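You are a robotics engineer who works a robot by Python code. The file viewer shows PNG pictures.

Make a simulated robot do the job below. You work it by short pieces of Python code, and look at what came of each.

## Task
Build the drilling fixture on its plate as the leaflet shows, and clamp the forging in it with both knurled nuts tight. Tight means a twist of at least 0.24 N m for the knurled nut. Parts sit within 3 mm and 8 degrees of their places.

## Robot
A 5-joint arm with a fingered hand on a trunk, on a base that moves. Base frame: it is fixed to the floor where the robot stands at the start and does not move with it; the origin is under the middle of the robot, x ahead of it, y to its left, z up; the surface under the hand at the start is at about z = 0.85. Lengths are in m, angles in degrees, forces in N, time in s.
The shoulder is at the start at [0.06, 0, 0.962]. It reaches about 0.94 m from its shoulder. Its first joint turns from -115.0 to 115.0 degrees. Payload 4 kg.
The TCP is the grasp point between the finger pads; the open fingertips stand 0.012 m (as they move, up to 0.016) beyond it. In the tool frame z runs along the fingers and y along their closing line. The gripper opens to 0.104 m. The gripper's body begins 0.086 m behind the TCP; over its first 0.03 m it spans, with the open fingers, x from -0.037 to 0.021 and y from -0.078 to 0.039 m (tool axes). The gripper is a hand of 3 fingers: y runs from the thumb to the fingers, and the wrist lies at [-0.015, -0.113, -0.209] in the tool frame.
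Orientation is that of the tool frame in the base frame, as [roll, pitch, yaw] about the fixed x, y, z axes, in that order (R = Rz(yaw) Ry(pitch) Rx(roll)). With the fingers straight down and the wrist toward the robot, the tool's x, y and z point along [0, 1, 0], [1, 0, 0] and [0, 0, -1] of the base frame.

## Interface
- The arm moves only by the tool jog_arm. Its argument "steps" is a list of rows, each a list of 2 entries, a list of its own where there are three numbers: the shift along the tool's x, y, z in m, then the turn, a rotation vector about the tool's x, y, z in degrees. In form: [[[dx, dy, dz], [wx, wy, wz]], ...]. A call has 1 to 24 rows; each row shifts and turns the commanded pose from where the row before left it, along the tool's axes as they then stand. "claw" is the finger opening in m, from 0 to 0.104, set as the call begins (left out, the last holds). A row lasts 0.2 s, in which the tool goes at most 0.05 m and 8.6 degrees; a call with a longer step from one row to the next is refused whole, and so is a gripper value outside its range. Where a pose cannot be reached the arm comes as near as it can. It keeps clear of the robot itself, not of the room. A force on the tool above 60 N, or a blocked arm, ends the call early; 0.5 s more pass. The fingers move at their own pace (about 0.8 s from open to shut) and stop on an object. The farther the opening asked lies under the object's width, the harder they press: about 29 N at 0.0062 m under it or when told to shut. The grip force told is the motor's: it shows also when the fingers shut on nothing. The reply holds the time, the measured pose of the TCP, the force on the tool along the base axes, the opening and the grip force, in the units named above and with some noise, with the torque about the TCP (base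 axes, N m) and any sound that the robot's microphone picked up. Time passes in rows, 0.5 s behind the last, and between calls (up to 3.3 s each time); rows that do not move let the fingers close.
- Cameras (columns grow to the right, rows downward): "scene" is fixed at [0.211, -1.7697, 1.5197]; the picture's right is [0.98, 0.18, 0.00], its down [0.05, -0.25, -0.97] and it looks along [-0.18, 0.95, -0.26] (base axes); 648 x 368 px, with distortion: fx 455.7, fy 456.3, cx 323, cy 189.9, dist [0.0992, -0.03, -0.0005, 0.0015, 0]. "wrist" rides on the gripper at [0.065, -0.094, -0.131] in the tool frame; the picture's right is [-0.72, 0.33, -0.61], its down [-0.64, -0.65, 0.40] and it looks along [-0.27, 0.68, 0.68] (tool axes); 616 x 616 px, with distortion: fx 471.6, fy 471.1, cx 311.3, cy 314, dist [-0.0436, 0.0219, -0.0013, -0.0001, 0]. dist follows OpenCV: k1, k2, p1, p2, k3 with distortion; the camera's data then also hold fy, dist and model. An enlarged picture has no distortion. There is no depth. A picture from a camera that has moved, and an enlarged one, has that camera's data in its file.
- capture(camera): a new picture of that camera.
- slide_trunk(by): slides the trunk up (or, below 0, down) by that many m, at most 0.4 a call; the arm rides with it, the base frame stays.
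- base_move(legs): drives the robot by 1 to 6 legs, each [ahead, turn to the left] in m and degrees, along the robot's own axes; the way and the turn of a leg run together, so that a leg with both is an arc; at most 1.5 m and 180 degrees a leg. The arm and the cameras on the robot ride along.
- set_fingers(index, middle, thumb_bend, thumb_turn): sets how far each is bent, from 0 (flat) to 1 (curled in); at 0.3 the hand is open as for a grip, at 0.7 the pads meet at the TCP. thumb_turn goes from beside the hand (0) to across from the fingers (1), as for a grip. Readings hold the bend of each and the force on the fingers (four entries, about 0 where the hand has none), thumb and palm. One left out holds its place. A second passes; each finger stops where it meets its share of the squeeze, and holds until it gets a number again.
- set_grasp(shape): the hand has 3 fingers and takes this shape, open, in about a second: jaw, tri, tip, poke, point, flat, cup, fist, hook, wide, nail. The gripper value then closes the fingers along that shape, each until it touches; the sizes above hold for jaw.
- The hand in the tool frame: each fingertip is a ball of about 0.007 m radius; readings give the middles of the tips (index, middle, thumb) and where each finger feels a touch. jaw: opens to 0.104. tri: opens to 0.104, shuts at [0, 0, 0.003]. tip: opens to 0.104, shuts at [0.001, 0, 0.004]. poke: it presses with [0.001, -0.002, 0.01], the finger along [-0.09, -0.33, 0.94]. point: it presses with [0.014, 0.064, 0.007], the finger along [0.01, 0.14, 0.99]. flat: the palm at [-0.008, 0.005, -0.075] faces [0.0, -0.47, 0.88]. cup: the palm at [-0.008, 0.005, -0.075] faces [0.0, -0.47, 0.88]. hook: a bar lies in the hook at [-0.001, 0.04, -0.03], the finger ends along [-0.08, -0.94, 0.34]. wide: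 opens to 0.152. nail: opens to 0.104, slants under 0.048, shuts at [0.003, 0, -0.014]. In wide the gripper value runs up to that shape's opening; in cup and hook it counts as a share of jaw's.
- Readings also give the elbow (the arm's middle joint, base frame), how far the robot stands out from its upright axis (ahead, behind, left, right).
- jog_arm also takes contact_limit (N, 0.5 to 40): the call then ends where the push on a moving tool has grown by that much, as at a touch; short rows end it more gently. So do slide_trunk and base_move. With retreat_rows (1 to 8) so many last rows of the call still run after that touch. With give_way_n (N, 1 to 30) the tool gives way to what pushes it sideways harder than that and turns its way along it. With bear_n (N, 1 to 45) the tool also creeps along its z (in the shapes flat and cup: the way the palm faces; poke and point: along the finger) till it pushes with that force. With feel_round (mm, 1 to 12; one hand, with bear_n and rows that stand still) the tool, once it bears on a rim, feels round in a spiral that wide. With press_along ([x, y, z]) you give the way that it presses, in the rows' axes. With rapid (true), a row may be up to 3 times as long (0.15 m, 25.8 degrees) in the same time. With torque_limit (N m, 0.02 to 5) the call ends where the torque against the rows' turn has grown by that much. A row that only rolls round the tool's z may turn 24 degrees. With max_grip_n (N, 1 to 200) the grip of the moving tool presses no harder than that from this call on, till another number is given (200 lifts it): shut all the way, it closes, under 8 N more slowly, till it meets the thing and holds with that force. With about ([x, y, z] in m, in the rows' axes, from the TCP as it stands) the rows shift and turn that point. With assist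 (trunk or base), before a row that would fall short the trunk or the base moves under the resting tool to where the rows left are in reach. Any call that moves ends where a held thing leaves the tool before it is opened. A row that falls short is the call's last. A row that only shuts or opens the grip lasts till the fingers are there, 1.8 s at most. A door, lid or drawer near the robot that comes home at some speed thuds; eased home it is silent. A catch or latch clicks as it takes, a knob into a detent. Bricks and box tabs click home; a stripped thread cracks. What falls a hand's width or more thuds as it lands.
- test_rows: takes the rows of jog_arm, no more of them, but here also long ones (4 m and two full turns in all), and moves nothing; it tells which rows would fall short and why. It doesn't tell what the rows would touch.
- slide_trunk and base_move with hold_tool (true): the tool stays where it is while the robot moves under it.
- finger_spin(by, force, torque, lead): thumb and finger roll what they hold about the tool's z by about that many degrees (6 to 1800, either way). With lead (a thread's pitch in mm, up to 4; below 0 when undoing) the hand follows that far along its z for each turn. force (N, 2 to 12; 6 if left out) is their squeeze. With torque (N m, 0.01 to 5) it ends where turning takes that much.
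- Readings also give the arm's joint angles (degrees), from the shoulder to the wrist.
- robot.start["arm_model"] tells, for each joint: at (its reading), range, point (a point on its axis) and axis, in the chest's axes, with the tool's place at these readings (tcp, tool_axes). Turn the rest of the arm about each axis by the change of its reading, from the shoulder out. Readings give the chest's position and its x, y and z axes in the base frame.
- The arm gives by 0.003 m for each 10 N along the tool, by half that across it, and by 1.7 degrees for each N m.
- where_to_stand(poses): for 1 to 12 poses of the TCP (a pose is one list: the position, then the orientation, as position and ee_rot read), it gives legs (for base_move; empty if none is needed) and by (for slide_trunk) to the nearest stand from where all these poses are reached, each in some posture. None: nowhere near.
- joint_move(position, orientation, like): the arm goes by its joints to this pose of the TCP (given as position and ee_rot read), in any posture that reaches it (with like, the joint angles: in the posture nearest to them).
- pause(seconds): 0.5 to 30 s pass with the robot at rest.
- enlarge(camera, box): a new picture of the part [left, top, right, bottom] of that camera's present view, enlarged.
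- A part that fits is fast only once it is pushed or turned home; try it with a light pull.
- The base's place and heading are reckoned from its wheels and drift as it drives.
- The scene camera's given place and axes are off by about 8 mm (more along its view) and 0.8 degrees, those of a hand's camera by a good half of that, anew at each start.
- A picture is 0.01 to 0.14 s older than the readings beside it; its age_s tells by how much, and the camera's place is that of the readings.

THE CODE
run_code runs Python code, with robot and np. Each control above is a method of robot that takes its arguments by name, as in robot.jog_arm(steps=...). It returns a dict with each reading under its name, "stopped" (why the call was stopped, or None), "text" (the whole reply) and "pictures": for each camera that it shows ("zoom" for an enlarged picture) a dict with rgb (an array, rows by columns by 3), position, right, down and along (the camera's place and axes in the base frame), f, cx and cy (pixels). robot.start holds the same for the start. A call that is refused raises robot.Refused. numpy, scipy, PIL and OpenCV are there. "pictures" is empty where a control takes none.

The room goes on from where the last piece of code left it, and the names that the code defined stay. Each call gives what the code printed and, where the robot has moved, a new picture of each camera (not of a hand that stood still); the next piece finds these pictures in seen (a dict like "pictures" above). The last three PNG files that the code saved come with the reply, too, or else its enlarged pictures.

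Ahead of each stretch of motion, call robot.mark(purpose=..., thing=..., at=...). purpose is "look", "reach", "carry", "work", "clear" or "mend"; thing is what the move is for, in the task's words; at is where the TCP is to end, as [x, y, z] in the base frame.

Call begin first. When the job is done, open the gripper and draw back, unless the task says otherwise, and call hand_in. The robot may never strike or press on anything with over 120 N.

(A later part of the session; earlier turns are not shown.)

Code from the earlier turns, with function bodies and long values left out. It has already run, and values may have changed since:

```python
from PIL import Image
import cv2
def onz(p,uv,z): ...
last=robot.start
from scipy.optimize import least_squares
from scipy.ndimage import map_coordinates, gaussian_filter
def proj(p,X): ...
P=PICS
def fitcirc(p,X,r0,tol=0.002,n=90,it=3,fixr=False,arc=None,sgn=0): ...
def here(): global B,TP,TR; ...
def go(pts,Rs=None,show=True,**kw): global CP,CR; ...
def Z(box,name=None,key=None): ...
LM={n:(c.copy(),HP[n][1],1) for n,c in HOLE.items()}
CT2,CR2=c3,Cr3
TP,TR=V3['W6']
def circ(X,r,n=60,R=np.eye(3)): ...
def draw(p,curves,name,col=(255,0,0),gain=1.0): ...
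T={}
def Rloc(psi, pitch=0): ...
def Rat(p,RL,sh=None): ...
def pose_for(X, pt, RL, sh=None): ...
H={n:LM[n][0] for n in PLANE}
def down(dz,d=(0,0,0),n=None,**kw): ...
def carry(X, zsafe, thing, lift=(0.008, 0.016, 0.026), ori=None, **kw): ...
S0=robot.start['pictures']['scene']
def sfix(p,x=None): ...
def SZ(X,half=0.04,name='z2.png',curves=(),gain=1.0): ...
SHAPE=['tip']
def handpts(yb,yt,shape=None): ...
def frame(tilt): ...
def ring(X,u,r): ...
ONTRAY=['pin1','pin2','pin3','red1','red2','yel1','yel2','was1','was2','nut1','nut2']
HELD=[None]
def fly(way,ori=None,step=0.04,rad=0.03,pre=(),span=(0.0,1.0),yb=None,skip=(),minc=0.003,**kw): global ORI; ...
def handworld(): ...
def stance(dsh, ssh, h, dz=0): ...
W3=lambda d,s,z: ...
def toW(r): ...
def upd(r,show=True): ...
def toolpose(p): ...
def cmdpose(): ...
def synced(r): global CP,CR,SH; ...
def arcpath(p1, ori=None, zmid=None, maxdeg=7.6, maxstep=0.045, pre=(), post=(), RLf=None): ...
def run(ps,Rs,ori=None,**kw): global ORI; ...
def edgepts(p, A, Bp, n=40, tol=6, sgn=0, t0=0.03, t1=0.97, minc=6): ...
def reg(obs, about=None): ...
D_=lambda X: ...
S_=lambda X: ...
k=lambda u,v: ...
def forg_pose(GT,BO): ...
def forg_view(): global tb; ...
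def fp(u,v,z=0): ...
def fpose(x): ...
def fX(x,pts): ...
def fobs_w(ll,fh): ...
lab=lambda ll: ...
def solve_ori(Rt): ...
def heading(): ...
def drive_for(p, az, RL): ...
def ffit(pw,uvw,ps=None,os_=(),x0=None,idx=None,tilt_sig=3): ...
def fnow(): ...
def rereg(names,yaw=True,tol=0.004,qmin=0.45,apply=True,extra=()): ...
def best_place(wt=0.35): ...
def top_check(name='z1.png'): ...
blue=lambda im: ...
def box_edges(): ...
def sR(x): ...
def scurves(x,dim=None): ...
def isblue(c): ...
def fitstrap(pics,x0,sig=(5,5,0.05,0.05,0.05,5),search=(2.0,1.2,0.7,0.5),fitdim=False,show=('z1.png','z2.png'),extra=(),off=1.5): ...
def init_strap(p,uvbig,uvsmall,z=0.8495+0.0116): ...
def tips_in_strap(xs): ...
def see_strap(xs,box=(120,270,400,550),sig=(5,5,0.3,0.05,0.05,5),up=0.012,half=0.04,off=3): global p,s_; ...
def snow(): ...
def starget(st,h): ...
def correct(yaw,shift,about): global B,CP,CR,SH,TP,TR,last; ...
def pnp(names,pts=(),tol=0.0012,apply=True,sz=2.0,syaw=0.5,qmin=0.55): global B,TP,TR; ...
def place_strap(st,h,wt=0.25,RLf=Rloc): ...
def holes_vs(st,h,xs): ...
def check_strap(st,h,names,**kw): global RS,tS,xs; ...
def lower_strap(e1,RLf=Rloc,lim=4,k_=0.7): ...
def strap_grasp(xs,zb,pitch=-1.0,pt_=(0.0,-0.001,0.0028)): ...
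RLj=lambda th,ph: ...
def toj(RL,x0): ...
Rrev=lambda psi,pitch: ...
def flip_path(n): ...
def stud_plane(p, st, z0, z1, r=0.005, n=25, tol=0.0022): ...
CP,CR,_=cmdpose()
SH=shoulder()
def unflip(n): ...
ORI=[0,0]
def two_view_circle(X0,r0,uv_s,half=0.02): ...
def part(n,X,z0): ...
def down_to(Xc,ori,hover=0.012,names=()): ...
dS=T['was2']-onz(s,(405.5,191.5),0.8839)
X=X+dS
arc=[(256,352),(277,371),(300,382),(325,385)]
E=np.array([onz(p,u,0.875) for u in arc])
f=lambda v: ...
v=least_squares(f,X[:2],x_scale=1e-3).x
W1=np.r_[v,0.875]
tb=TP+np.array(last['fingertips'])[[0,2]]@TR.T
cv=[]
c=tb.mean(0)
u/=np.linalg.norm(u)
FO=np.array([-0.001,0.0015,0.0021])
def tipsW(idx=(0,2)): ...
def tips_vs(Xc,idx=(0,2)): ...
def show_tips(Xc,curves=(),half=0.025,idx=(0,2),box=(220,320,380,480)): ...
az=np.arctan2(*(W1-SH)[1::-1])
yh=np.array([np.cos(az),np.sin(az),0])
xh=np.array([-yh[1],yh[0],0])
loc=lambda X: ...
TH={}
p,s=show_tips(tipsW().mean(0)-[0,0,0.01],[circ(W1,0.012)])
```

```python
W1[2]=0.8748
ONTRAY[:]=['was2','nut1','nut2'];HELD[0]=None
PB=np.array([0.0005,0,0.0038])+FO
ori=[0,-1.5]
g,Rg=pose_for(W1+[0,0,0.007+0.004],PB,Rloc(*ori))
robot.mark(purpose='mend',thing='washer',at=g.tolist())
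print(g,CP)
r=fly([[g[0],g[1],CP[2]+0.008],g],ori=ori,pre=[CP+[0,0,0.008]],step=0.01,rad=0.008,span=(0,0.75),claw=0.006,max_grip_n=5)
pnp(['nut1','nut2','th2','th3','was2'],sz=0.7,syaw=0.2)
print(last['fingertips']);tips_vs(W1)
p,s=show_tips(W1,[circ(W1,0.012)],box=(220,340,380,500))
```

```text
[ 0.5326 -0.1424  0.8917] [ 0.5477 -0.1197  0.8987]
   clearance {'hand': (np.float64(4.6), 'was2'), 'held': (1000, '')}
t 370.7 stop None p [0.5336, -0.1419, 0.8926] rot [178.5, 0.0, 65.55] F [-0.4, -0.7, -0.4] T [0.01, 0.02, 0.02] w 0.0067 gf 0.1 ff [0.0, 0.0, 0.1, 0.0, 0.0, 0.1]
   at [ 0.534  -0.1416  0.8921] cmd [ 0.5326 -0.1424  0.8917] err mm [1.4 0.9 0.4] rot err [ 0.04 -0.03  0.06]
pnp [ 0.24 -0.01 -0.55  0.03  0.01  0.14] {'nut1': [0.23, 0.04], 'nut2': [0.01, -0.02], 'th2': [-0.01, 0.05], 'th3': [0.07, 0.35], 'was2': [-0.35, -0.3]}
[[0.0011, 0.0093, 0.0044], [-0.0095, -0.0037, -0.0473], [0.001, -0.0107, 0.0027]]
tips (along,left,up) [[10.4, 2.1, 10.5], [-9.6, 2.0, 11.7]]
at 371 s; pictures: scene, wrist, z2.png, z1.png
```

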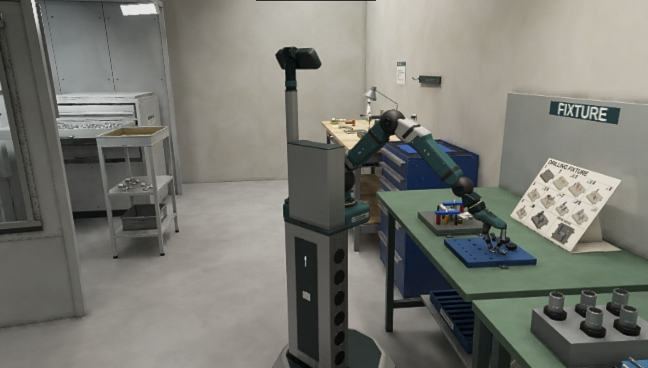

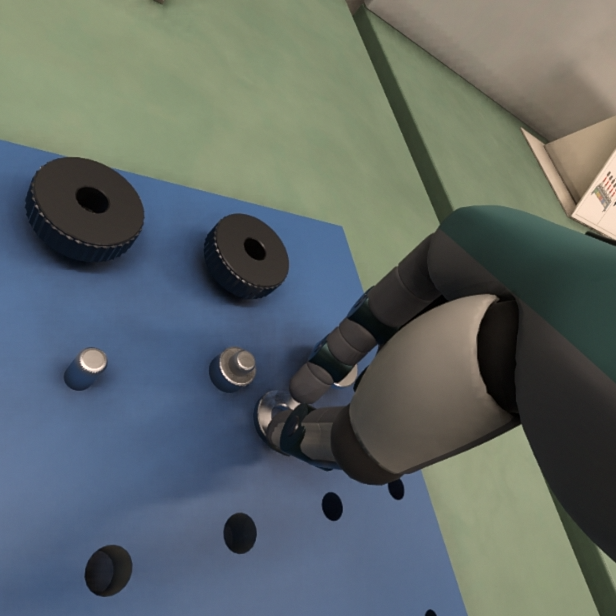

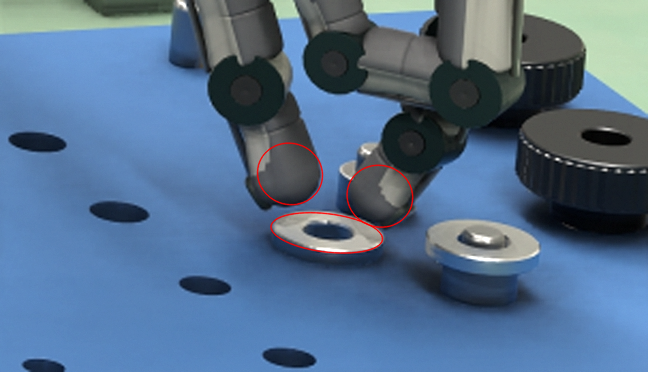

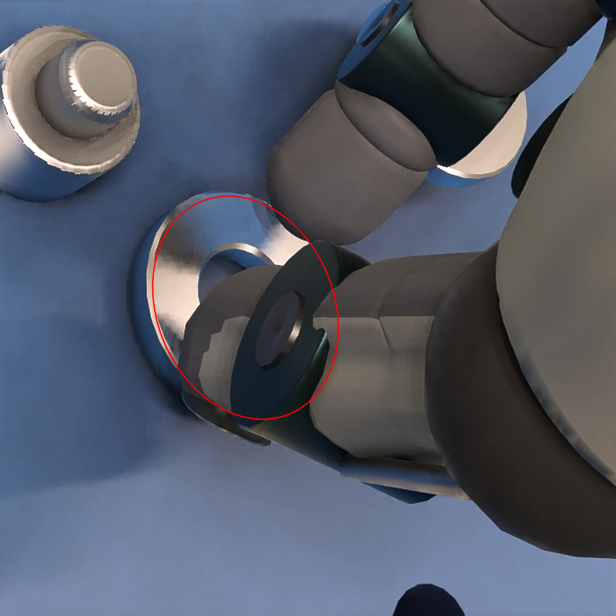

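```python
c,r_,q=fitcirc(p,W1,0.0118,tol=0.0015,arc=(-10,120),fixr=True,sgn=0);print(c,q)
W1[:2]=(W1[:2]+np.array([0.0003,0.0006]))
r=down(0.006,d=-xh*0.0008,n=2,contact_limit=2)
pnp(['nut1','nut2','th2','th3'],sz=0.7,syaw=0.2)
print(last['fingertips'],last.get('touch'));tips_vs(W1)
p,s=show_tips(W1,[circ(W1,0.012)],box=(220,340,380,500))
```

```text
[ 0.5344 -0.1426  0.8748] 0.8222222222222222
t 371.9 stop stopped in row 2: the force on the tool changed by as much as was asked; the commanded pose now lies on the row's line, as far along as the tool got p [0.5326, -0.1422, 0.8878] rot [178.4, 0.1, 65.55] F [-0.2, 0.3, 1.3] T [0.0, 0.02, 0.0] w 0.0069 gf 0.0 ff [0.0, 0.0, 0.1, 0.0, 0.7, 0.0]
   at [ 0.5333 -0.1424  0.8879] cmd [ 0.5322 -0.143   0.8872] err mm [1.1 0.7 0.7] rot err [-0.01 -0.08  0.04]
pnp [ 0.64 -0.45 -0.34 -0.    0.02  0.03] {'nut1': [0.1, 0.02], 'nut2': [-0.17, -0.06], 'th2': [0.02, -0.06], 'th3': [0.03, 0.18]}
[[0.0011, 0.0093, 0.0044], [-0.0095, -0.0037, -0.0473], [0.001, -0.0107, 0.0027]] [None, None, [0.0, -0.0107, 0.0101]]
tips (along,left,up) [[10.7, 0.1, 6.5], [-9.3, 0.0, 7.7]]
at 372 s; pictures: scene, wrist, z2.png, z1.png
```

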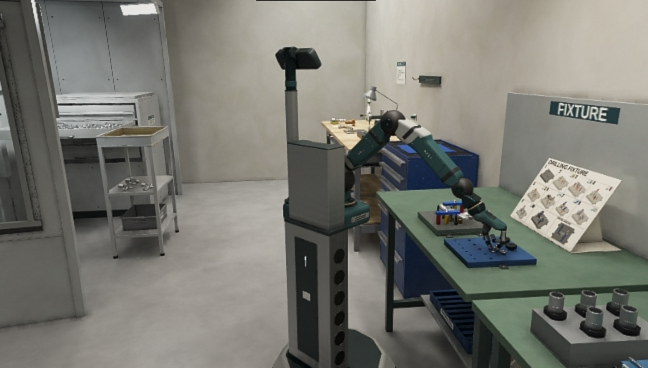

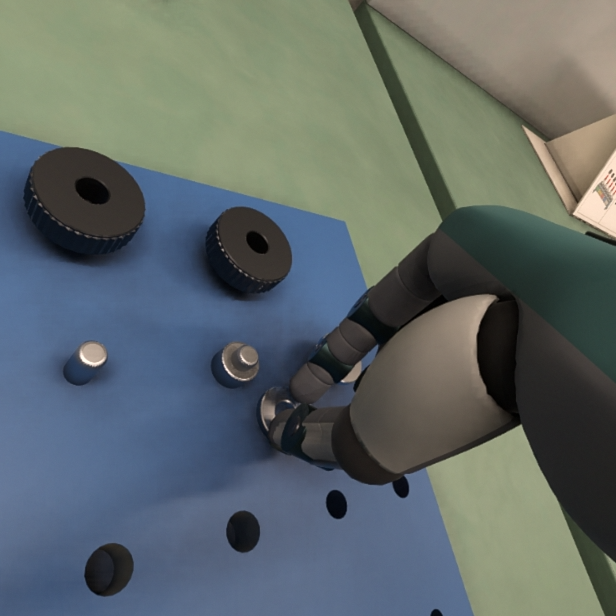

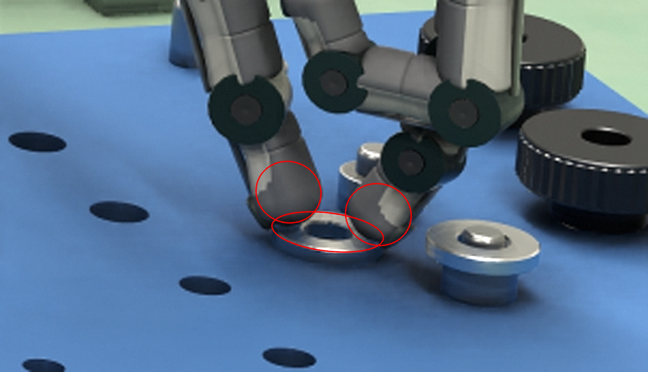

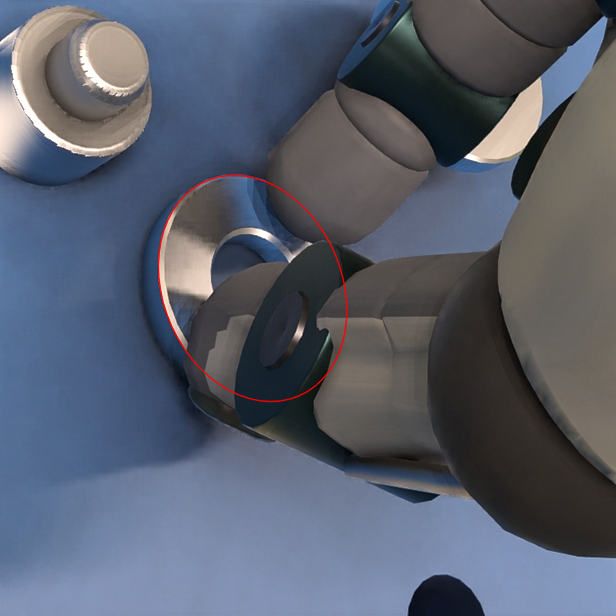

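```python
d=-0.033*yh-0.018*xh
robot.mark(purpose='mend',thing='washer',at=(CP+d).tolist())
pts=[CP+d*t for t in (0,0.08,0.2,0.35,0.5,0.65,0.8,0.92,1.0)]
r=run(pts,[Rat(q,Rloc(*ORI)) for q in pts],bear_n=3)
W1=W1+d
pnp(['nut1','nut2','th2','th1'],sz=0.7,syaw=0.2)
print(last['fingertips'],last.get('touch'));tips_vs(W1)
p,s=show_tips(W1,[circ(W1,0.012)],box=(220,340,380,500))
```

```text
t 374.1 stop None p [0.4958, -0.1461, 0.8887] rot [178.3, 0.0, 63.75] F [0.5, -0.3, 2.9] T [0.02, 0.02, 0.05] w 0.0044 gf 0.0 ff [0.5, 0.0, 0.0, 0.0, 2.9, 0.0]
   at [ 0.4966 -0.1455  0.8882] cmd [ 0.4953 -0.1468  0.8865] err mm [1.3 1.3 1.7] rot err [-0.13  0.01  0.02]
pnp [-0.21 -0.45 -0.94 -0.01  0.03  0.03] {'nut1': [0.06, 0.04], 'nut2': [-0.11, 0.01], 'th2': [0.01, -0.02]}
[[0.0011, 0.0093, 0.0044], [-0.0095, -0.0037, -0.0473], [0.001, -0.0107, 0.0027]] [[0.0009, 0.0103, 0.0112], None, [0.0001, -0.0111, 0.0106]]
tips (along,left,up) [[10.4, 0.5, 6.3], [-9.7, 0.4, 7.4]]
at 374 s; pictures: scene, wrist, z2.png, z1.png
```

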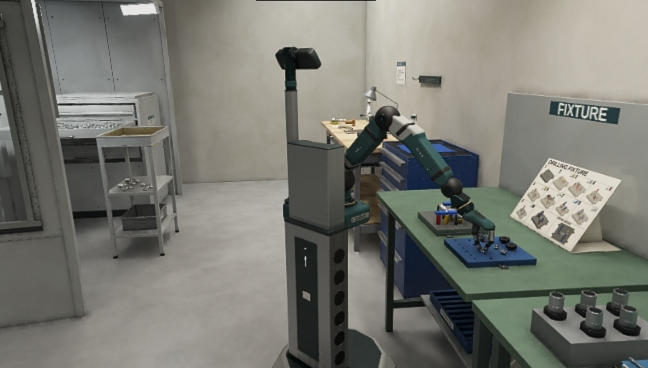

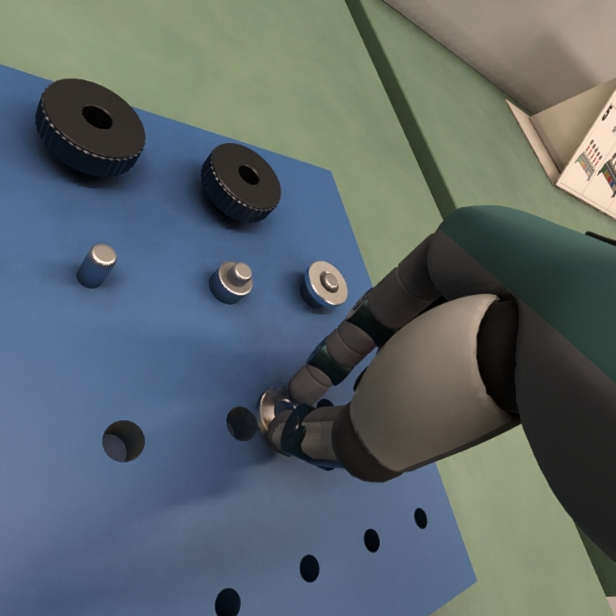

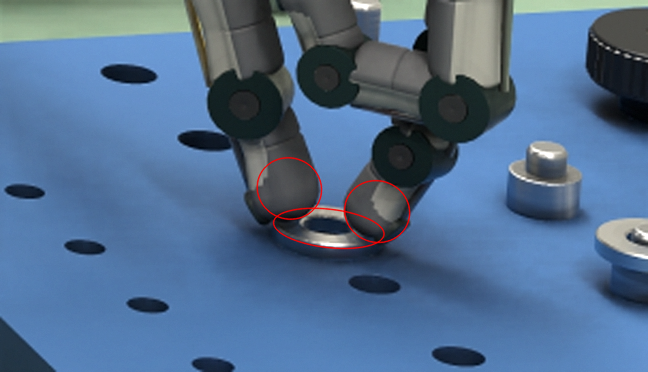

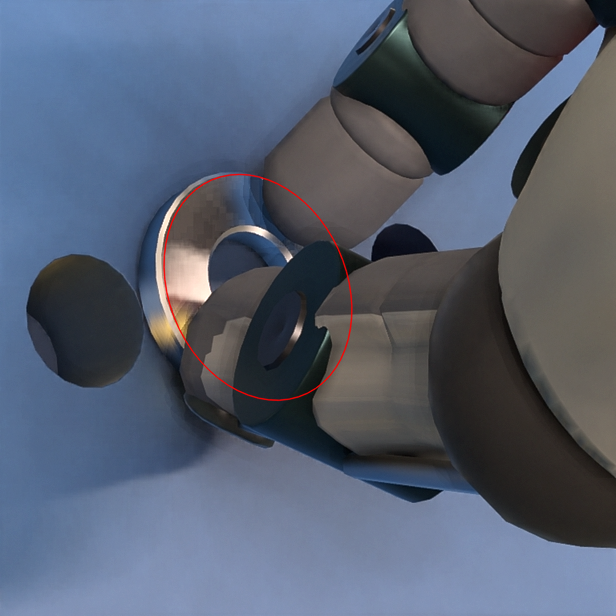

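```python
W1=W1+0.0008*xh
robot.mark(purpose='mend',thing='washer',at=(CP+[0,0,0.02]).tolist())
pts=[CP+[0,0,0.006],CP+[0,0,0.02]]
go(pts,[Rat(q,Rloc(*ORI)) for q in pts],show=False)
r=upd(robot.set_grasp(shape='nail'));SHAPE[0]='nail';here();CP,CR,_=cmdpose()
PN=np.array([0.0025,0,-0.0142])+FO
ORI=[0,0]
g,Rg=pose_for(np.r_[W1[:2],0.871+0.008+0.009],PN,Rloc(*ORI));g=g-np.array([0.0008,0.0006,0])
robot.mark(purpose='reach',thing='washer',at=(g-[0,0,0.009]).tolist())
pts=[CP+(g-CP)*t for t in (0.0,0.08,0.25,0.5,0.8,1.0)]
r=run(pts,[Rat(q,Rloc(*ORI)) for q in pts],claw=0.034)
pnp(['nut1','nut2','th2','was2'],sz=0.7,syaw=0.2)
print(last['fingertips'],last.get('touch'));tips_vs(W1)
p,s=show_tips(W1,[circ(W1,0.012)],box=(220,340,380,500),half=0.035)
```

```text
t 376.3 stop None p [0.4958, -0.1459, 0.9063] rot [178.5, 0.0, 63.85] F [0.2, 0.2, 0.1] T [-0.02, -0.02, 0.03] w 0.0898 gf 0.0 ff [0.0, 0.0, 0.0, 0.0, 0.1, 0.1]
t 379.3 stop None p [0.494, -0.1458, 0.8763] rot [179.9, 0.0, 63.65] F [0.2, -1.1, 0.2] T [0.01, -0.03, 0.02] w 0.035 gf 0.0 ff [0.0, 0.0, 0.0, 0.1, 0.0, 0.0]
   at [ 0.4942 -0.1463  0.8757] cmd [ 0.4943 -0.1472  0.8759] err mm [-0.1  0.8 -0.2] rot err [ 0.   -0.02  0.09]
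pnp [ 0.4  -0.64 -0.25  0.    0.02 -0.04] {'nut1': [0.01, 0.03], 'nut2': [-0.18, -0.15], 'th2': [0.05, -0.11], 'was2': [0.09, 0.26]}
[[0.0024, 0.0233, -0.0155], [-0.0094, -0.0033, -0.048], [0.0015, -0.0249, -0.0165]] None
tips (along,left,up) [[23.1, -0.7, 14.0], [-25.1, -1.5, 15.0]]
at 379 s; pictures: scene, wrist, z2.png, z1.png
```

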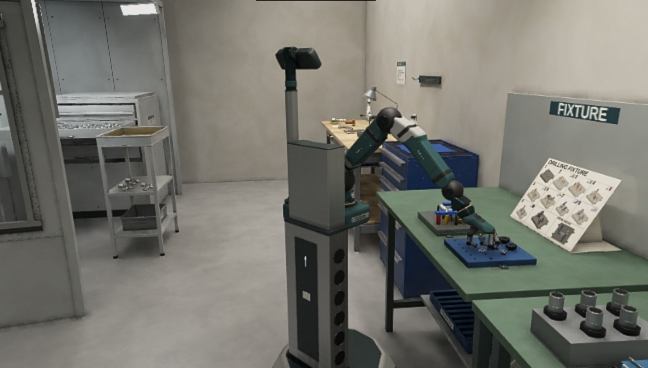

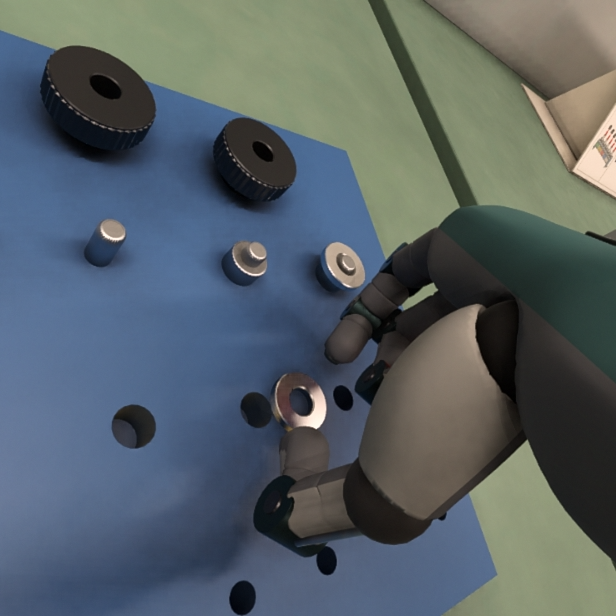

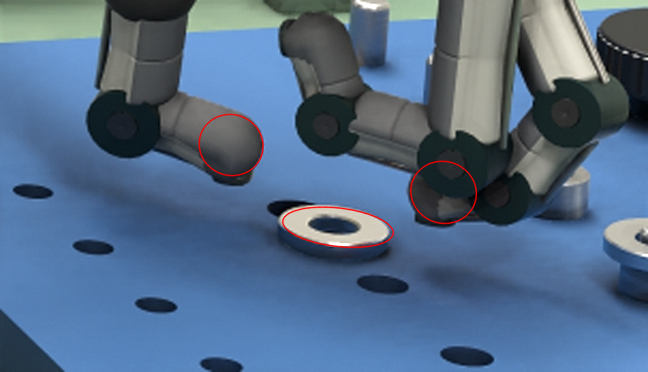

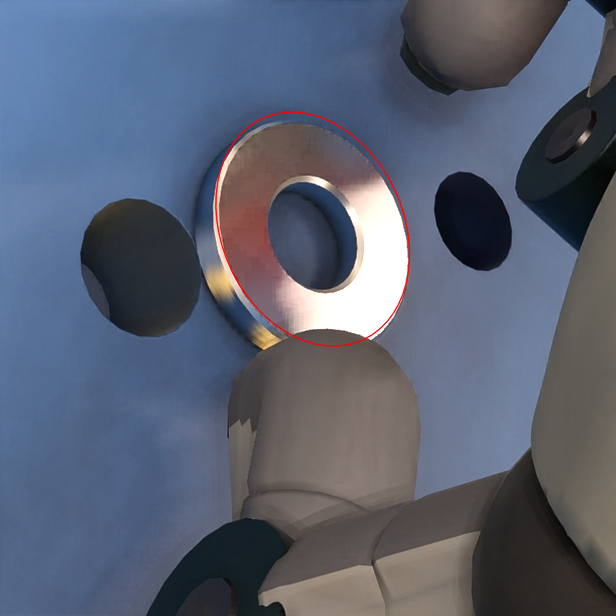

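```python
c,r_,q=fitcirc(p,W1,0.0116,tol=0.0015,sgn=0);print(c,r_,q)
c2,r2,q2=fitcirc(p,c,0.0061,tol=0.0008,sgn=0);print(c2,r2,q2)
W1[:2]=(c[:2]+c2[:2])/2
q,yh,xh=tips_vs(W1);m=q.mean(0)/1000
d=-(m[0]*yh+m[1]*xh)*0.8;print(d)
r=down(0.013,d=d,n=3,contact_limit=2.5)
pnp(['nut1','nut2','th2','was2'],sz=0.7,syaw=0.2)
print(last['fingertips'],last.get('touch'));tips_vs(W1)
p,s=show_tips(W1,[circ(W1,0.012)],box=(240,320,400,480),half=0.03)
```

```text
[ 0.4961 -0.1455  0.8748] 0.011981593560567591 0.7222222222222222
[ 0.496  -0.1455  0.8748] 0.005519848864777163 0.9111111111111111
tips (along,left,up) [[24.2, -0.5, 14.0], [-24.0, -1.4, 15.0]]
[0.0003 0.0007 0.    ]
t 380.6 stop stopped in row 3: the force on the tool changed by as much as was asked; the commanded pose now lies on the row's line, as far along as the tool got p [0.4954, -0.1469, 0.8668] rot [179.9, 0.0, 63.65] F [0.0, -0.4, 0.5] T [0.04, -0.03, 0.0] w 0.0346 gf 0.0 ff [1.0, 0.0, 0.0, 0.1, 0.0, 0.0]
   at [ 0.495  -0.1468  0.8664] cmd [ 0.4944 -0.1465  0.8672] err mm [ 0.6 -0.3 -0.8] rot err [-0.07 -0.03  0.19]
pnp [-0.16 -0.29 -0.01  0.01  0.01 -0.01] {'nut1': [-0.0, 0.0], 'nut2': [-0.15, -0.15], 'th2': [0.07, -0.09], 'was2': [0.07, 0.27]}
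[[0.0019, 0.0243, -0.0143], [-0.0091, -0.004, -0.047], [0.0015, -0.0249, -0.0165]] [[0.0056, 0.0211, -0.006], None, None]
tips (along,left,up) [[25.4, -1.0, 3.8], [-23.8, -1.4, 5.9]]
at 381 s; pictures: scene, wrist, z2.png, z1.png
```

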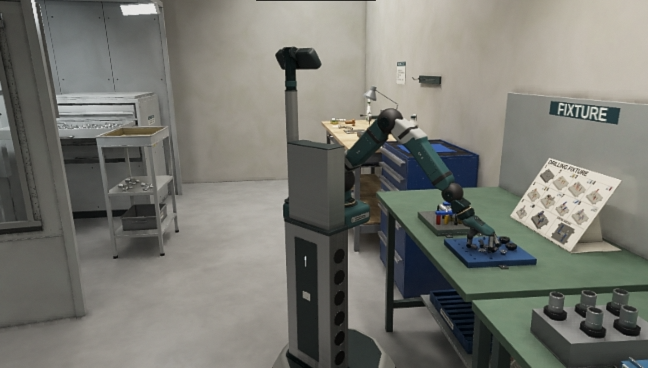

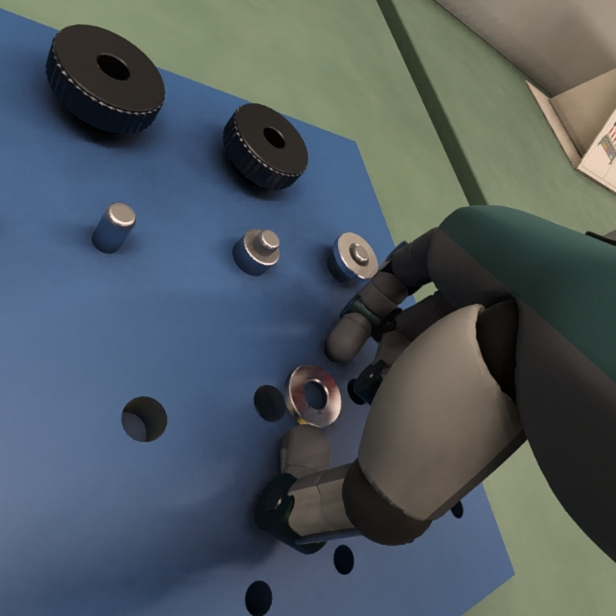

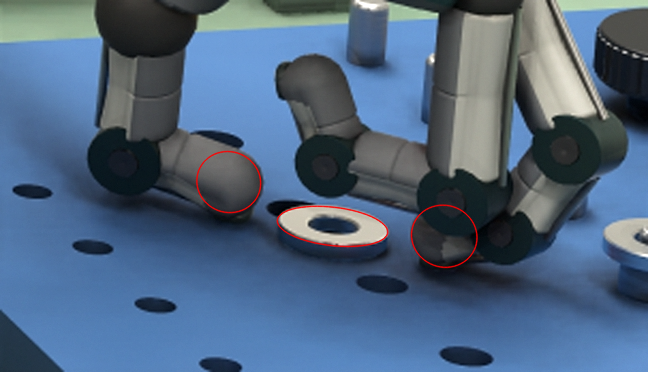

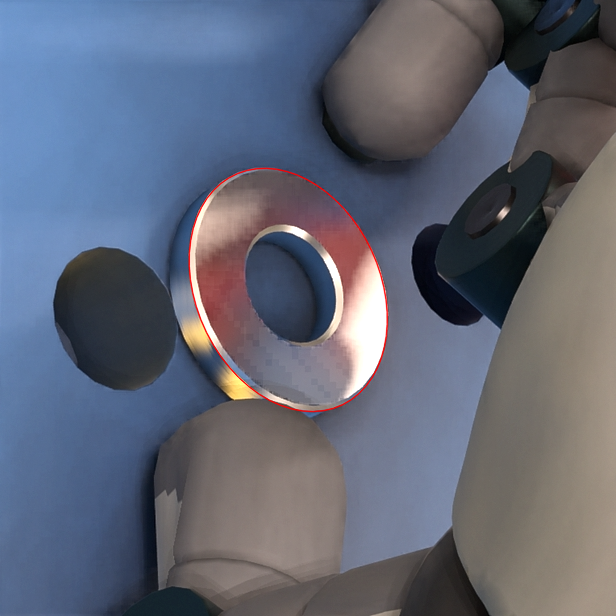

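```python
ORI=[0,-1.4]
p1=CP+xh*0.0010-yh*0.0003+[0,0,-0.0006]
r=go([p1,p1,p1],[Rat(p1,Rloc(*ORI))]*3,bear_n=3)
pnp(['nut1','nut2','th2','was2'],sz=0.7,syaw=0.2)
print(last['fingertips'],last.get('touch'));q,_,_=tips_vs(W1)
if abs(q[:,1].mean())<0.9:
    r=go([CP]*3,[CR]*3,claw=0.0,max_grip_n=5,bear_n=3)
    pnp(['nut1','nut2','th2','was2'],sz=0.7,syaw=0.2)
    print(last['fingertips'],last.get('touch'));tips_vs(W1)
p,s=show_tips(W1,[circ(W1,0.012)],box=(240,320,400,480),half=0.02)
```

```text
t 381.7 stop None p [0.4956, -0.1458, 0.867] rot [178.5, 0.0, 63.75] F [0.2, -1.0, 3.8] T [0.05, 0.12, -0.01] w 0.0333 gf 0.0 ff [0.0, 0.0, 0.0, 0.0, 3.4, 0.1]
   at [ 0.495  -0.1447  0.8664] cmd [ 0.4944 -0.1455  0.8655] err mm [0.6 0.8 0.9] rot err [-0.09 -0.01  0.12]
pnp [-0.21 -0.81 -0.62  0.01  0.04 -0.04] {'nut1': [-0.0, 0.02], 'nut2': [-0.16, -0.11], 'th2': [0.07, -0.13], 'was2': [0.05, 0.29]}
[[0.0019, 0.0243, -0.0143], [-0.0091, -0.004, -0.047], [0.0017, -0.0245, -0.015]] [None, None, [-0.0007, -0.0258, -0.0067]]
tips (along,left,up) [[24.4, 0.3, 3.8], [-24.5, 0.1, 3.3]]
t 383.0 stop None p [0.4954, -0.1456, 0.8672] rot [178.5, 0.0, 63.75] F [-0.9, -0.5, 4.9] T [0.06, -0.01, 0.0] w 0.0185 gf 4.9 ff [5.5, 0.1, 0.1, 0.0, 7.4, 0.0]
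   at [ 0.4952 -0.1448  0.867 ] cmd [ 0.4945 -0.1455  0.8648] err mm [0.6 0.7 2.2] rot err [-0.15 -0.01  0.11]
  skip nut1 5.22 0.52
pnp [-0.8  -0.18 -0.12  0.08 -0.01  0.01] {'nut2': [0.09, -0.63], 'th2': [0.15, -0.02], 'was2': [-0.3, 0.85]}
[[0.0027, 0.0152, -0.0134], [-0.0086, -0.0036, -0.0499], [0.003, -0.0191, -0.0147]] [[0.0014, 0.0097, -0.0081], None, [0.0023, -0.0133, -0.0105]]
tips (along,left,up) [[14.7, 1.4, 3.8], [-19.7, 1.7, 4.2]]
at 383 s; pictures: scene, wrist, z2.png, z1.png
```

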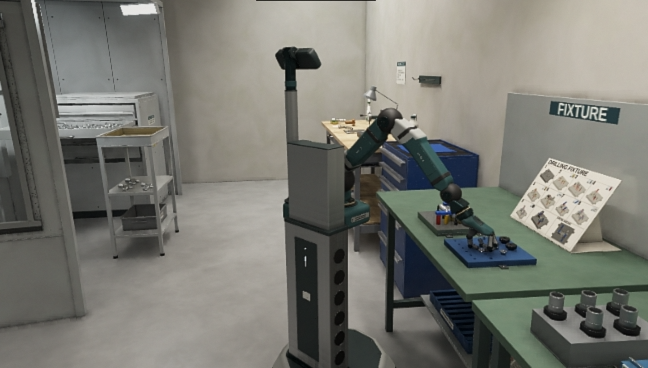

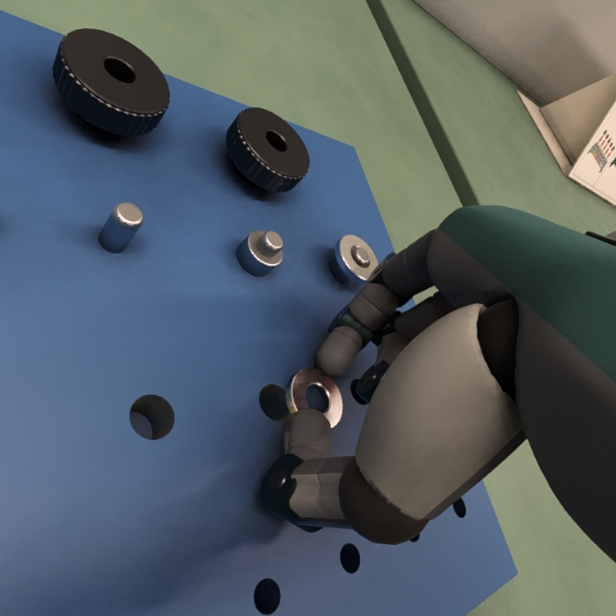

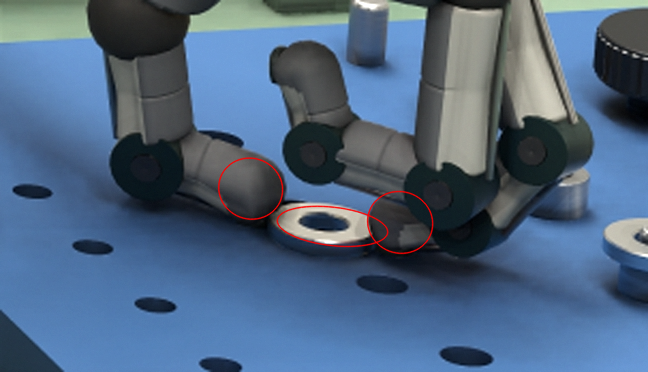

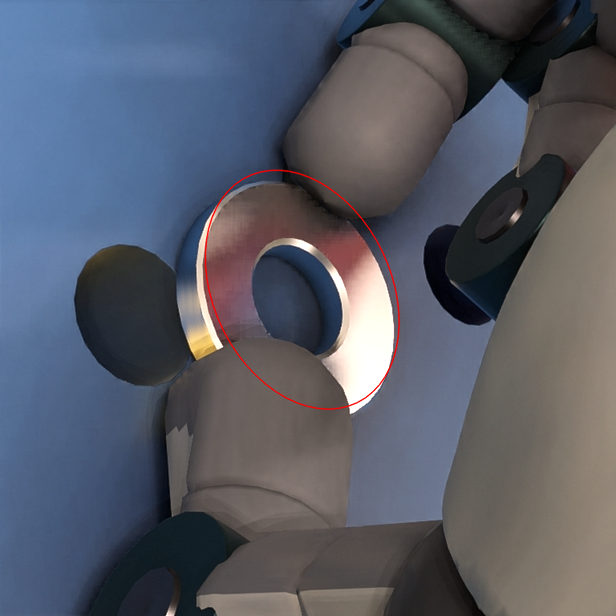

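```python
c=W1-0.0024*yh
c2,r2,q2=fitcirc(p,c,0.0055,tol=0.0012,sgn=0);print(c2,r2,q2);tips_vs(c2)
robot.mark(purpose='carry',thing='washer',at=[float(H['st1'][0]),float(H['st1'][1]),0.93])
pts=[CP+[0,0,d] for d in (0.003,0.007,0.012)]
r=go(pts,[Rat(q,Rloc(*ORI)) for q in pts])
print(r['fingertips'],r.get('touch'),r['finger forces'])
tb=tipsW();c=tb.mean(0)-[0,0,0.004]
p,s=show_tips(c,[circ(c,0.012)],box=(240,320,400,480),half=0.02)
```

```text
[ 0.4945 -0.1444  0.8748] 0.005527437720963592 0.8444444444444444
tips (along,left,up) [[16.5, 1.2, 3.8], [-17.8, 1.5, 4.2]]
t 384.0 stop None p [0.4934, -0.1463, 0.878] rot [178.5, 0.0, 63.75] F [0.0, 1.0, -0.4] T [0.0, -0.01, 0.0] w 0.0184 gf 4.8 ff [4.2, 0.0, 0.0, 0.0, 4.3, 0.0]
   at [ 0.4941 -0.1455  0.8776] cmd [ 0.4945 -0.1455  0.8768] err mm [-0.4  0.   0.8] rot err [-0.07 -0.06  0.11]
[[0.0024, 0.0148, -0.0139], [-0.0098, -0.0028, -0.0564], [0.0021, -0.0186, -0.0159]] [[0.0003, 0.0098, -0.008], None, [0.0008, -0.0136, -0.0077]] [4.2, 0.0, 0.0, 0.0, 4.3, 0.0]
at 384 s; pictures: scene, wrist, z2.png, z1.png
```

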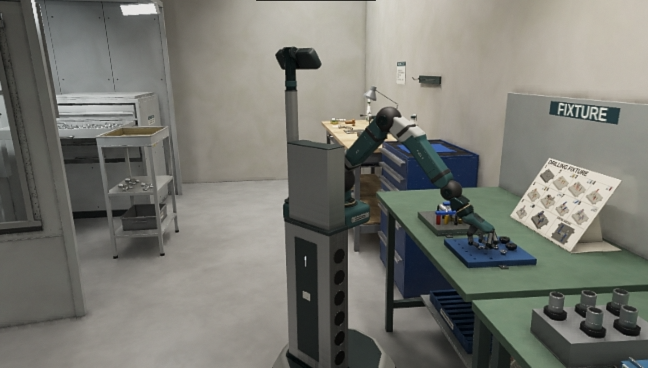

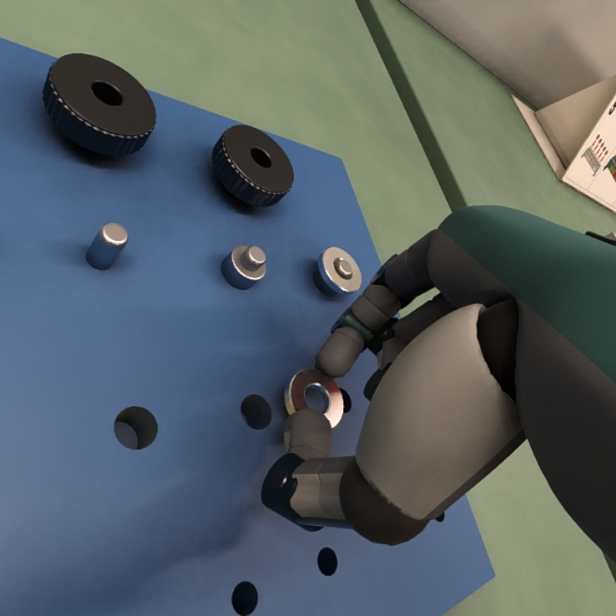

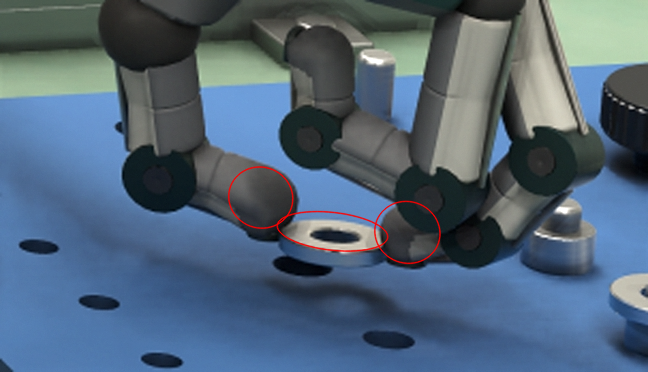

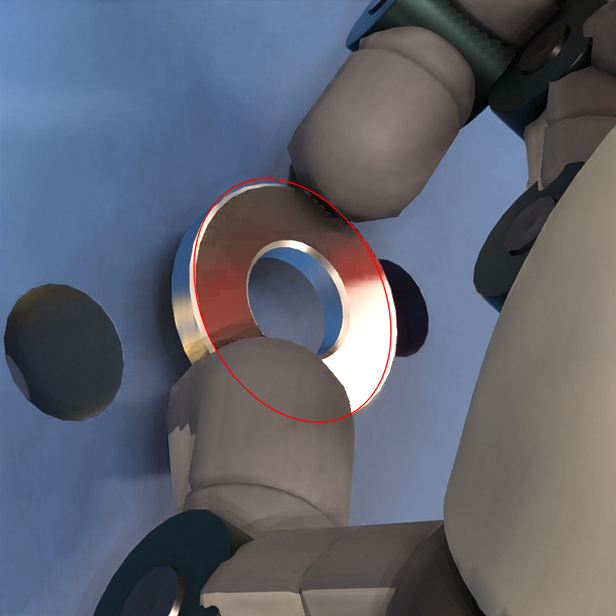

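```python
def fitrings(pics,rings,X0,tilt0=(0,0),sig=(0.002,0.002,0.002),tsig=0.15,search=(1.2,0.7,0.45,0.35),show=True,gain=1.2,extra=()):
    # rings: per picture a list of (radius, dz, a0, a1): angles in degrees from the direction toward the camera
    x=np.r_[X0,tilt0];oc=handworld()
    ims=[gaussian_filter(p['rgb'].astype(float),(0.9,0.9,0)) for p in pics]
    def pts(p,rs):
        a=np.arctan2(*(np.array(p['position'])-X0)[1::-1]);Q=[];Tn=[]
        for r_,dz,a0,a1 in rs:
            th=a+np.radians(np.arange(a0,a1,5.0));Q.append(np.c_[r_*np.cos(th),r_*np.sin(th),0*th+dz]);Tn.append(np.c_[-np.sin(th),np.cos(th),0*th])
        return np.vstack(Q),np.vstack(Tn)
    for sr in search:
        data=[]
        for p,im,rs in zip(pics,ims,rings):
            Q,Tn=pts(p,rs);F=frame(x[3:]);uv=proj(p,x[:3]+Q@F.T);tn=proj(p,x[:3]+(Q+Tn*1e-4)@F.T)-uv;tn/=np.linalg.norm(tn,axis=1)[:,None];N=np.c_[tn[:,1],-tn[:,0]]
            ppm=p['f']/((x[:3]-p['position'])@p['along'])/1000
            t=np.arange(-sr*ppm-1,sr*ppm+1.01,0.25);pp=uv[:,None]+N[:,None]*t[None,:,None]
            v=np.stack([map_coordinates(im[...,c],[pp[...,1],pp[...,0]],order=1,mode='nearest') for c in range(3)],-1);g=np.linalg.norm(np.gradient(v,axis=1),axis=2)*4
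            j=g.argmax(1);gm=g.max(1);ok=(gm>5)&(j>0)&(j<len(t)-1)
            data.append((p,Q[ok],(uv+N*t[j][:,None])[ok],N[ok],ppm,np.minimum(1,gm[ok]/20)))
        def f(y):
            out=[((proj(p,y[:3]+Q@frame(y[3:]).T)-e)*N).sum(1)/ppm/0.2*w for p,Q,e,N,ppm,w in data]
            return np.concatenate(out+[(y[:3]-X0)/np.array(sig),(y[3:]-tilt0)/tsig])
        x=least_squares(f,x,loss='cauchy',f_scale=1.0,x_scale=[1e-3]*3+[0.03]*2).x
    if show:
        for p,rs,nm in zip(pics,rings,['z1.png','z2.png']):
            im=np.clip(p['rgb']*gain,0,255).astype(np.uint8).copy()
            for c in extra: cv2.polylines(im,[np.round(proj(p,c)*16).astype(np.int32)],False,(0,255,0),1,cv2.LINE_AA,4)
            for u in proj(p,x[:3]+pts(p,rs)[0]@frame(x[3:]).T): cv2.circle(im,(int(round(u[0])),int(round(u[1]))),1,(255,0,0),-1)
            Image.fromarray(im).save(nm)
        print('fit n',[len(d[1]) for d in data],'inl',round(float(np.mean(np.abs(f(x))<1)),2),'moved',np.round((x[:3]-X0)*1000,2),'up',np.round(np.degrees(frame(x[3:])[:,2][:2]),1))
    return x
WRW=[(0.012,-0.0004,-180,180),(0.0055,-0.0004,-180,180),(0.012,-0.0035,-85,-20)]
WRS=[(0.012,-0.0004,-180,180),(0.0055,-0.0004,-180,180),(0.012,-0.0035,-70,70)]
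x=fitrings([p,s],[WRW,WRS],c-[0,0,0.001])
HT=TR.T@(x[:3]-TP);UP=TR.T@frame(x[3:])[:,2];print(HT,UP)
```

```text
fit n [123, 151] inl 0.58 moved [ 0.68 -0.89  0.62] up [0.2 4. ]
[ 0.0008  0.0005 -0.0084] [ 0.0629 -0.0022 -0.998 ]
at 384 s; pictures: z1.png, z2.png
```

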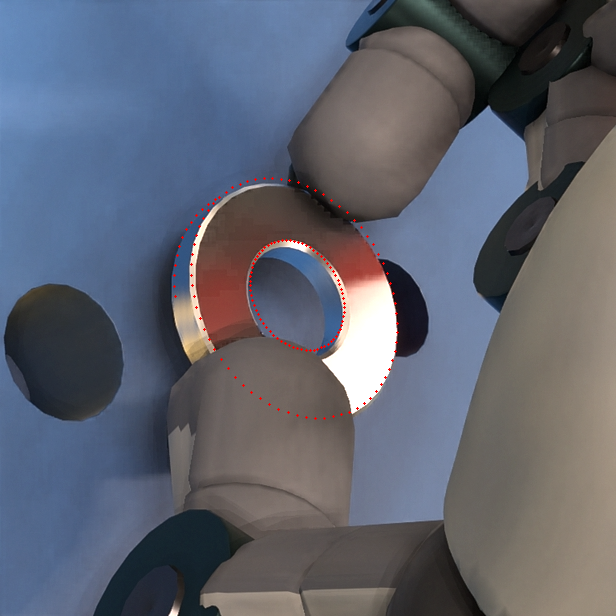

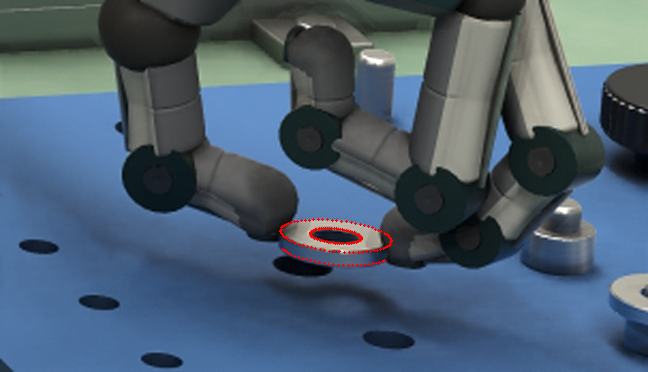

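```python
_hp_old=handpts
def handpts(yb,yt,shape=None):
    shape=shape or SHAPE[0]
    if shape!='nail':
        h=_hp_old(yb,yt,shape).copy();h[:,:3]+=FO;return h
    chs=[[(2.5,yb,-14,7.5),(3,yb+17,-17,8.5),(4,yb+35,-40,9),(6.3,38.6,-76,9)],
     [(-9,-5.6,-45,7),(-10,4,-29,8.5),(-11,34,-27,9),(-11,38.6,-76,9)],
     [(2,-yt,-15,8),(1,-yt-24,-21,9.5),(0,-yt-24,-52.5,12),(0,-20,-85,16)]]
    segs=[s for ch in chs for s in zip(ch[:-1],ch[1:])]
    h=np.array([np.array(a)+(np.array(b)-a)*t for a,b in segs for t in np.linspace(0,1,8)])/1000;h[:,:3]+=FO;return h
HELD[0]=np.array([np.r_[HT+[0.009*np.cos(a),0.009*np.sin(a),0.002],0.0025] for a in np.linspace(0,6.28,12)])
Xs=np.r_[H['st1'][:2],0.9456+0.004+0.005]
r=carry(Xs,0.957,'washer',lift=(0.01,0.024),ori=[0,-1.4],minc=0.002)
print(r['fingertips'],r.get('touch'),r['finger forces'])
c=TP+TR@HT
p,s=show_tips(c,[circ(c,0.012),circ(np.r_[H['st1'][:2],0.9456],0.004)],box=(240,320,400,480),half=0.03)
```

```text
clearance {'hand': (np.float64(7.9), 'st1'), 'held': (np.float64(5.3), 'st1')}
t 387.4 stop None p [0.3967, 0.1267, 0.9443] rot [178.9, -0.1, 90.55] F [0.0, -0.1, -0.7] T [0.03, 0.01, 0.0] w 0.0184 gf 5.0 ff [4.1, 0.0, 0.0, 0.0, 4.1, 0.0]
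   at [0.3966 0.1269 0.9447] cmd [0.3937 0.1238 0.9462] err mm [ 2.9  3.2 -1.5] rot err [ 0.26  0.12 -0.02]
[[0.0024, 0.0148, -0.0139], [-0.0098, -0.0028, -0.0564], [0.0021, -0.0186, -0.0159]] [[-0.0002, 0.0102, -0.0081], None, [0.001, -0.0135, -0.0079]] [4.1, 0.0, 0.0, 0.0, 4.1, 0.0]
at 387 s; pictures: scene, wrist, z2.png, z1.png
```

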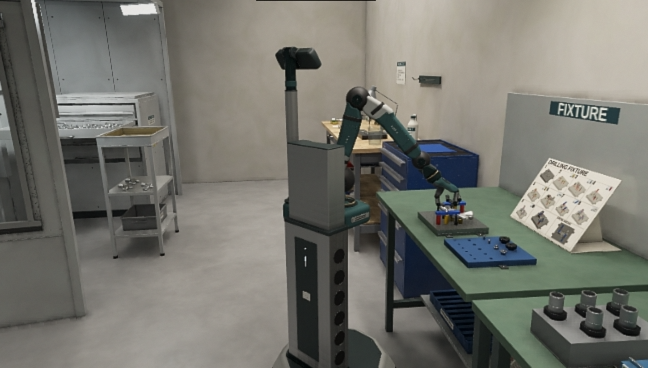

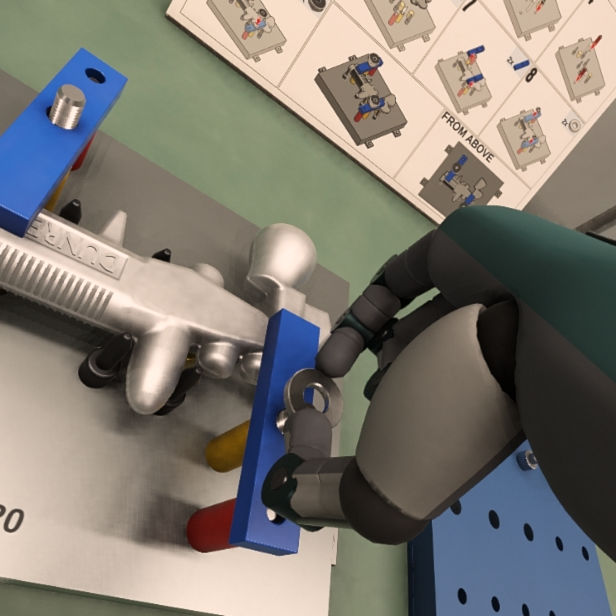

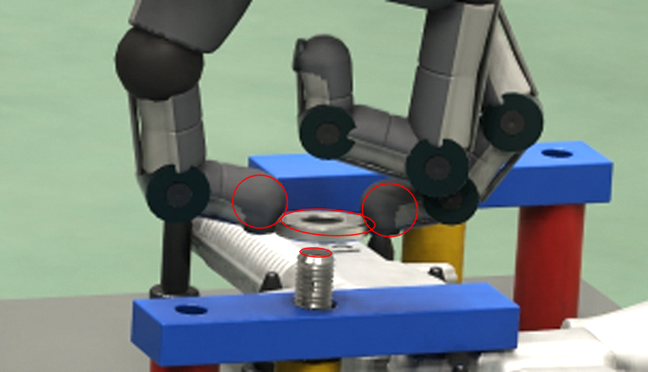

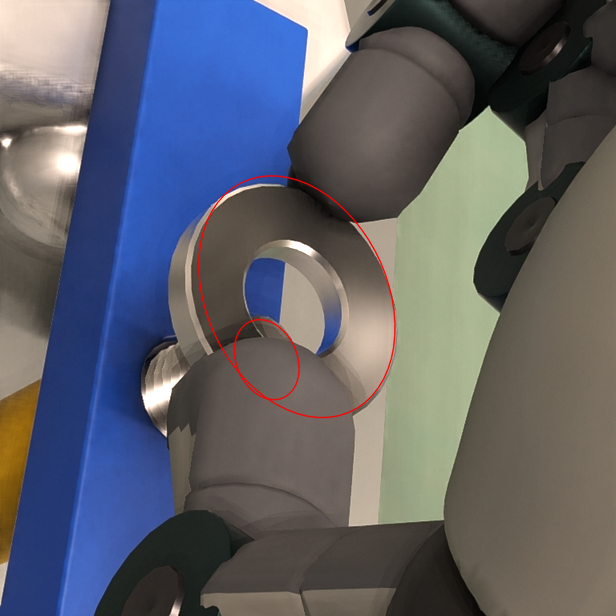

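```python
pnp(['st2'],sz=0.7,syaw=0.15)
c=TP+TR@HT
p,s=show_tips(c,[],box=(265,355,365,455),half=0.02)
WRW=[(0.0116,0,-180,180),(0.012,-0.0004,-90,30),(0.0059,0,-180,180),(0.0055,-0.0004,120,260),(0.012,-0.0036,-85,-20),(0.0055,-0.0036,120,240)]
x=fitrings([p,s],[WRW,WRS],c,tilt0=(0,0.0),search=(1.2,0.7,0.3,0.2,0.2),extra=[circ(np.r_[H['st1'][:2],0.9456],0.004),circ(np.r_[H['st1'][:2],0.9446],0.005),circ(np.r_[H['st1'][:2],0.932],0.005)])
print(TR.T@(x[:3]-TP),TR.T@frame(x[3:])[:,2],x[:3]-np.r_[H['st1'][:2],0.9456])
```

```text
pnp [-0.59 -0.67 -0.02 -0.    0.    0.  ] {'st2': [-0.0, 0.0]}
fit n [185, 118] inl 0.85 moved [-1.63  0.55  0.95] up [-2.3  4.8]
[ 0.0013 -0.0011 -0.0094] [ 0.0859 -0.019  -0.9961] [0.0007 0.003  0.0084]
at 387 s; pictures: z1.png, z2.png
```

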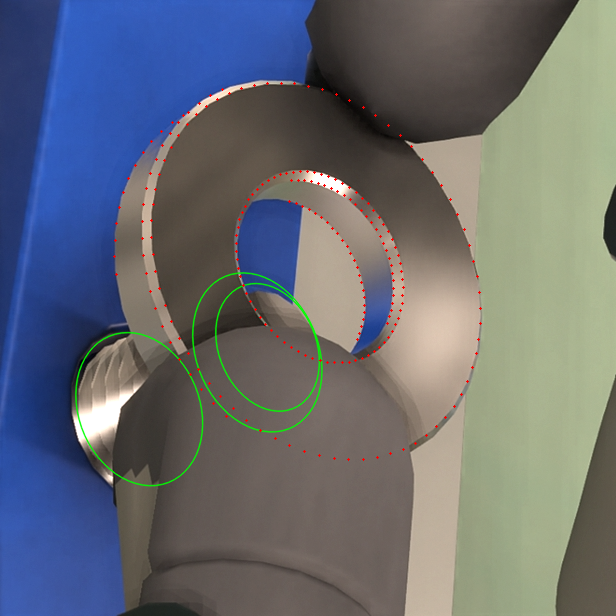

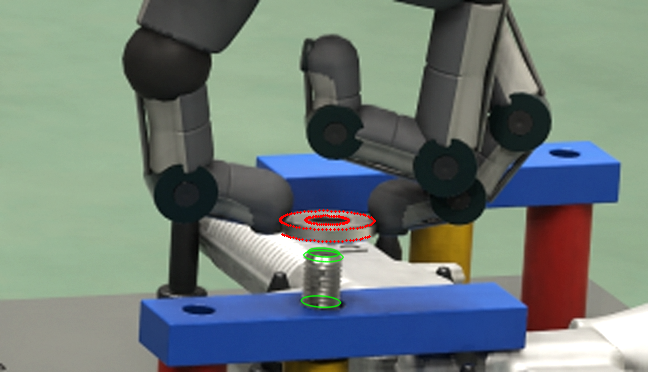

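```python
def wmeas(st,names,box=(265,355,365,455)):
    global HT,UP,WT_
    pnp(names,sz=0.7,syaw=0.15)
    c=TP+TR@HT;u=TR@UP;S_=np.r_[H[st][:2],0.9456]
    p,s=show_tips(c,[],box=box,half=0.02)
    x=fitrings([p,s],[WRW,WRS],c,tilt0=np.array([-u[1],u[0]]),sig=(0.001,0.001,0.001),search=(0.8,0.5,0.3,0.2,0.2),extra=[circ(S_,0.004),circ(S_-[0,0,0.001],0.005),circ(S_-[0,0,0.0136],0.005)])
    HT=TR.T@(x[:3]-TP);UP=TR.T@frame(x[3:])[:,2]
    e=x[:3]-0.003*frame(x[3:])[:,2]-S_;print('HT',HT,'washer low centre - stud top',np.round(e*1000,2));return e,p,s
HT=TR.T@(x[:3]-TP);UP=TR.T@frame(x[3:])[:,2]
r=down(0.0022,d=[-0.0007,-0.0019,0],n=1)
e,p,s=wmeas('st1',['st2'])
```

```text
t 388.6 stop None p [0.3944, 0.1231, 0.9423] rot [178.8, 0.1, 90.45] F [-0.7, 0.9, 0.4] T [0.0, -0.01, -0.01] w 0.0184 gf 4.9 ff [4.1, 0.0, 0.1, 0.1, 4.1, 0.1]
   at [0.3942 0.1229 0.9427] cmd [0.393  0.1219 0.944 ] err mm [ 1.2  1.1 -1.3] rot err [ 0.21 -0.11 -0.1 ]
pnp [-0.35 -0.74 -0.02 -0.    0.    0.  ] {'st2': [-0.0, 0.0]}
fit n [179, 101] inl 0.89 moved [ 0.34 -0.17 -0.38] up [-1.7  5.6]
HT [ 0.0012 -0.0008 -0.009 ] washer low centre - stud top [-1.06 -1.47  3.06]
at 389 s; pictures: scene, wrist, z1.png, z2.png
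```

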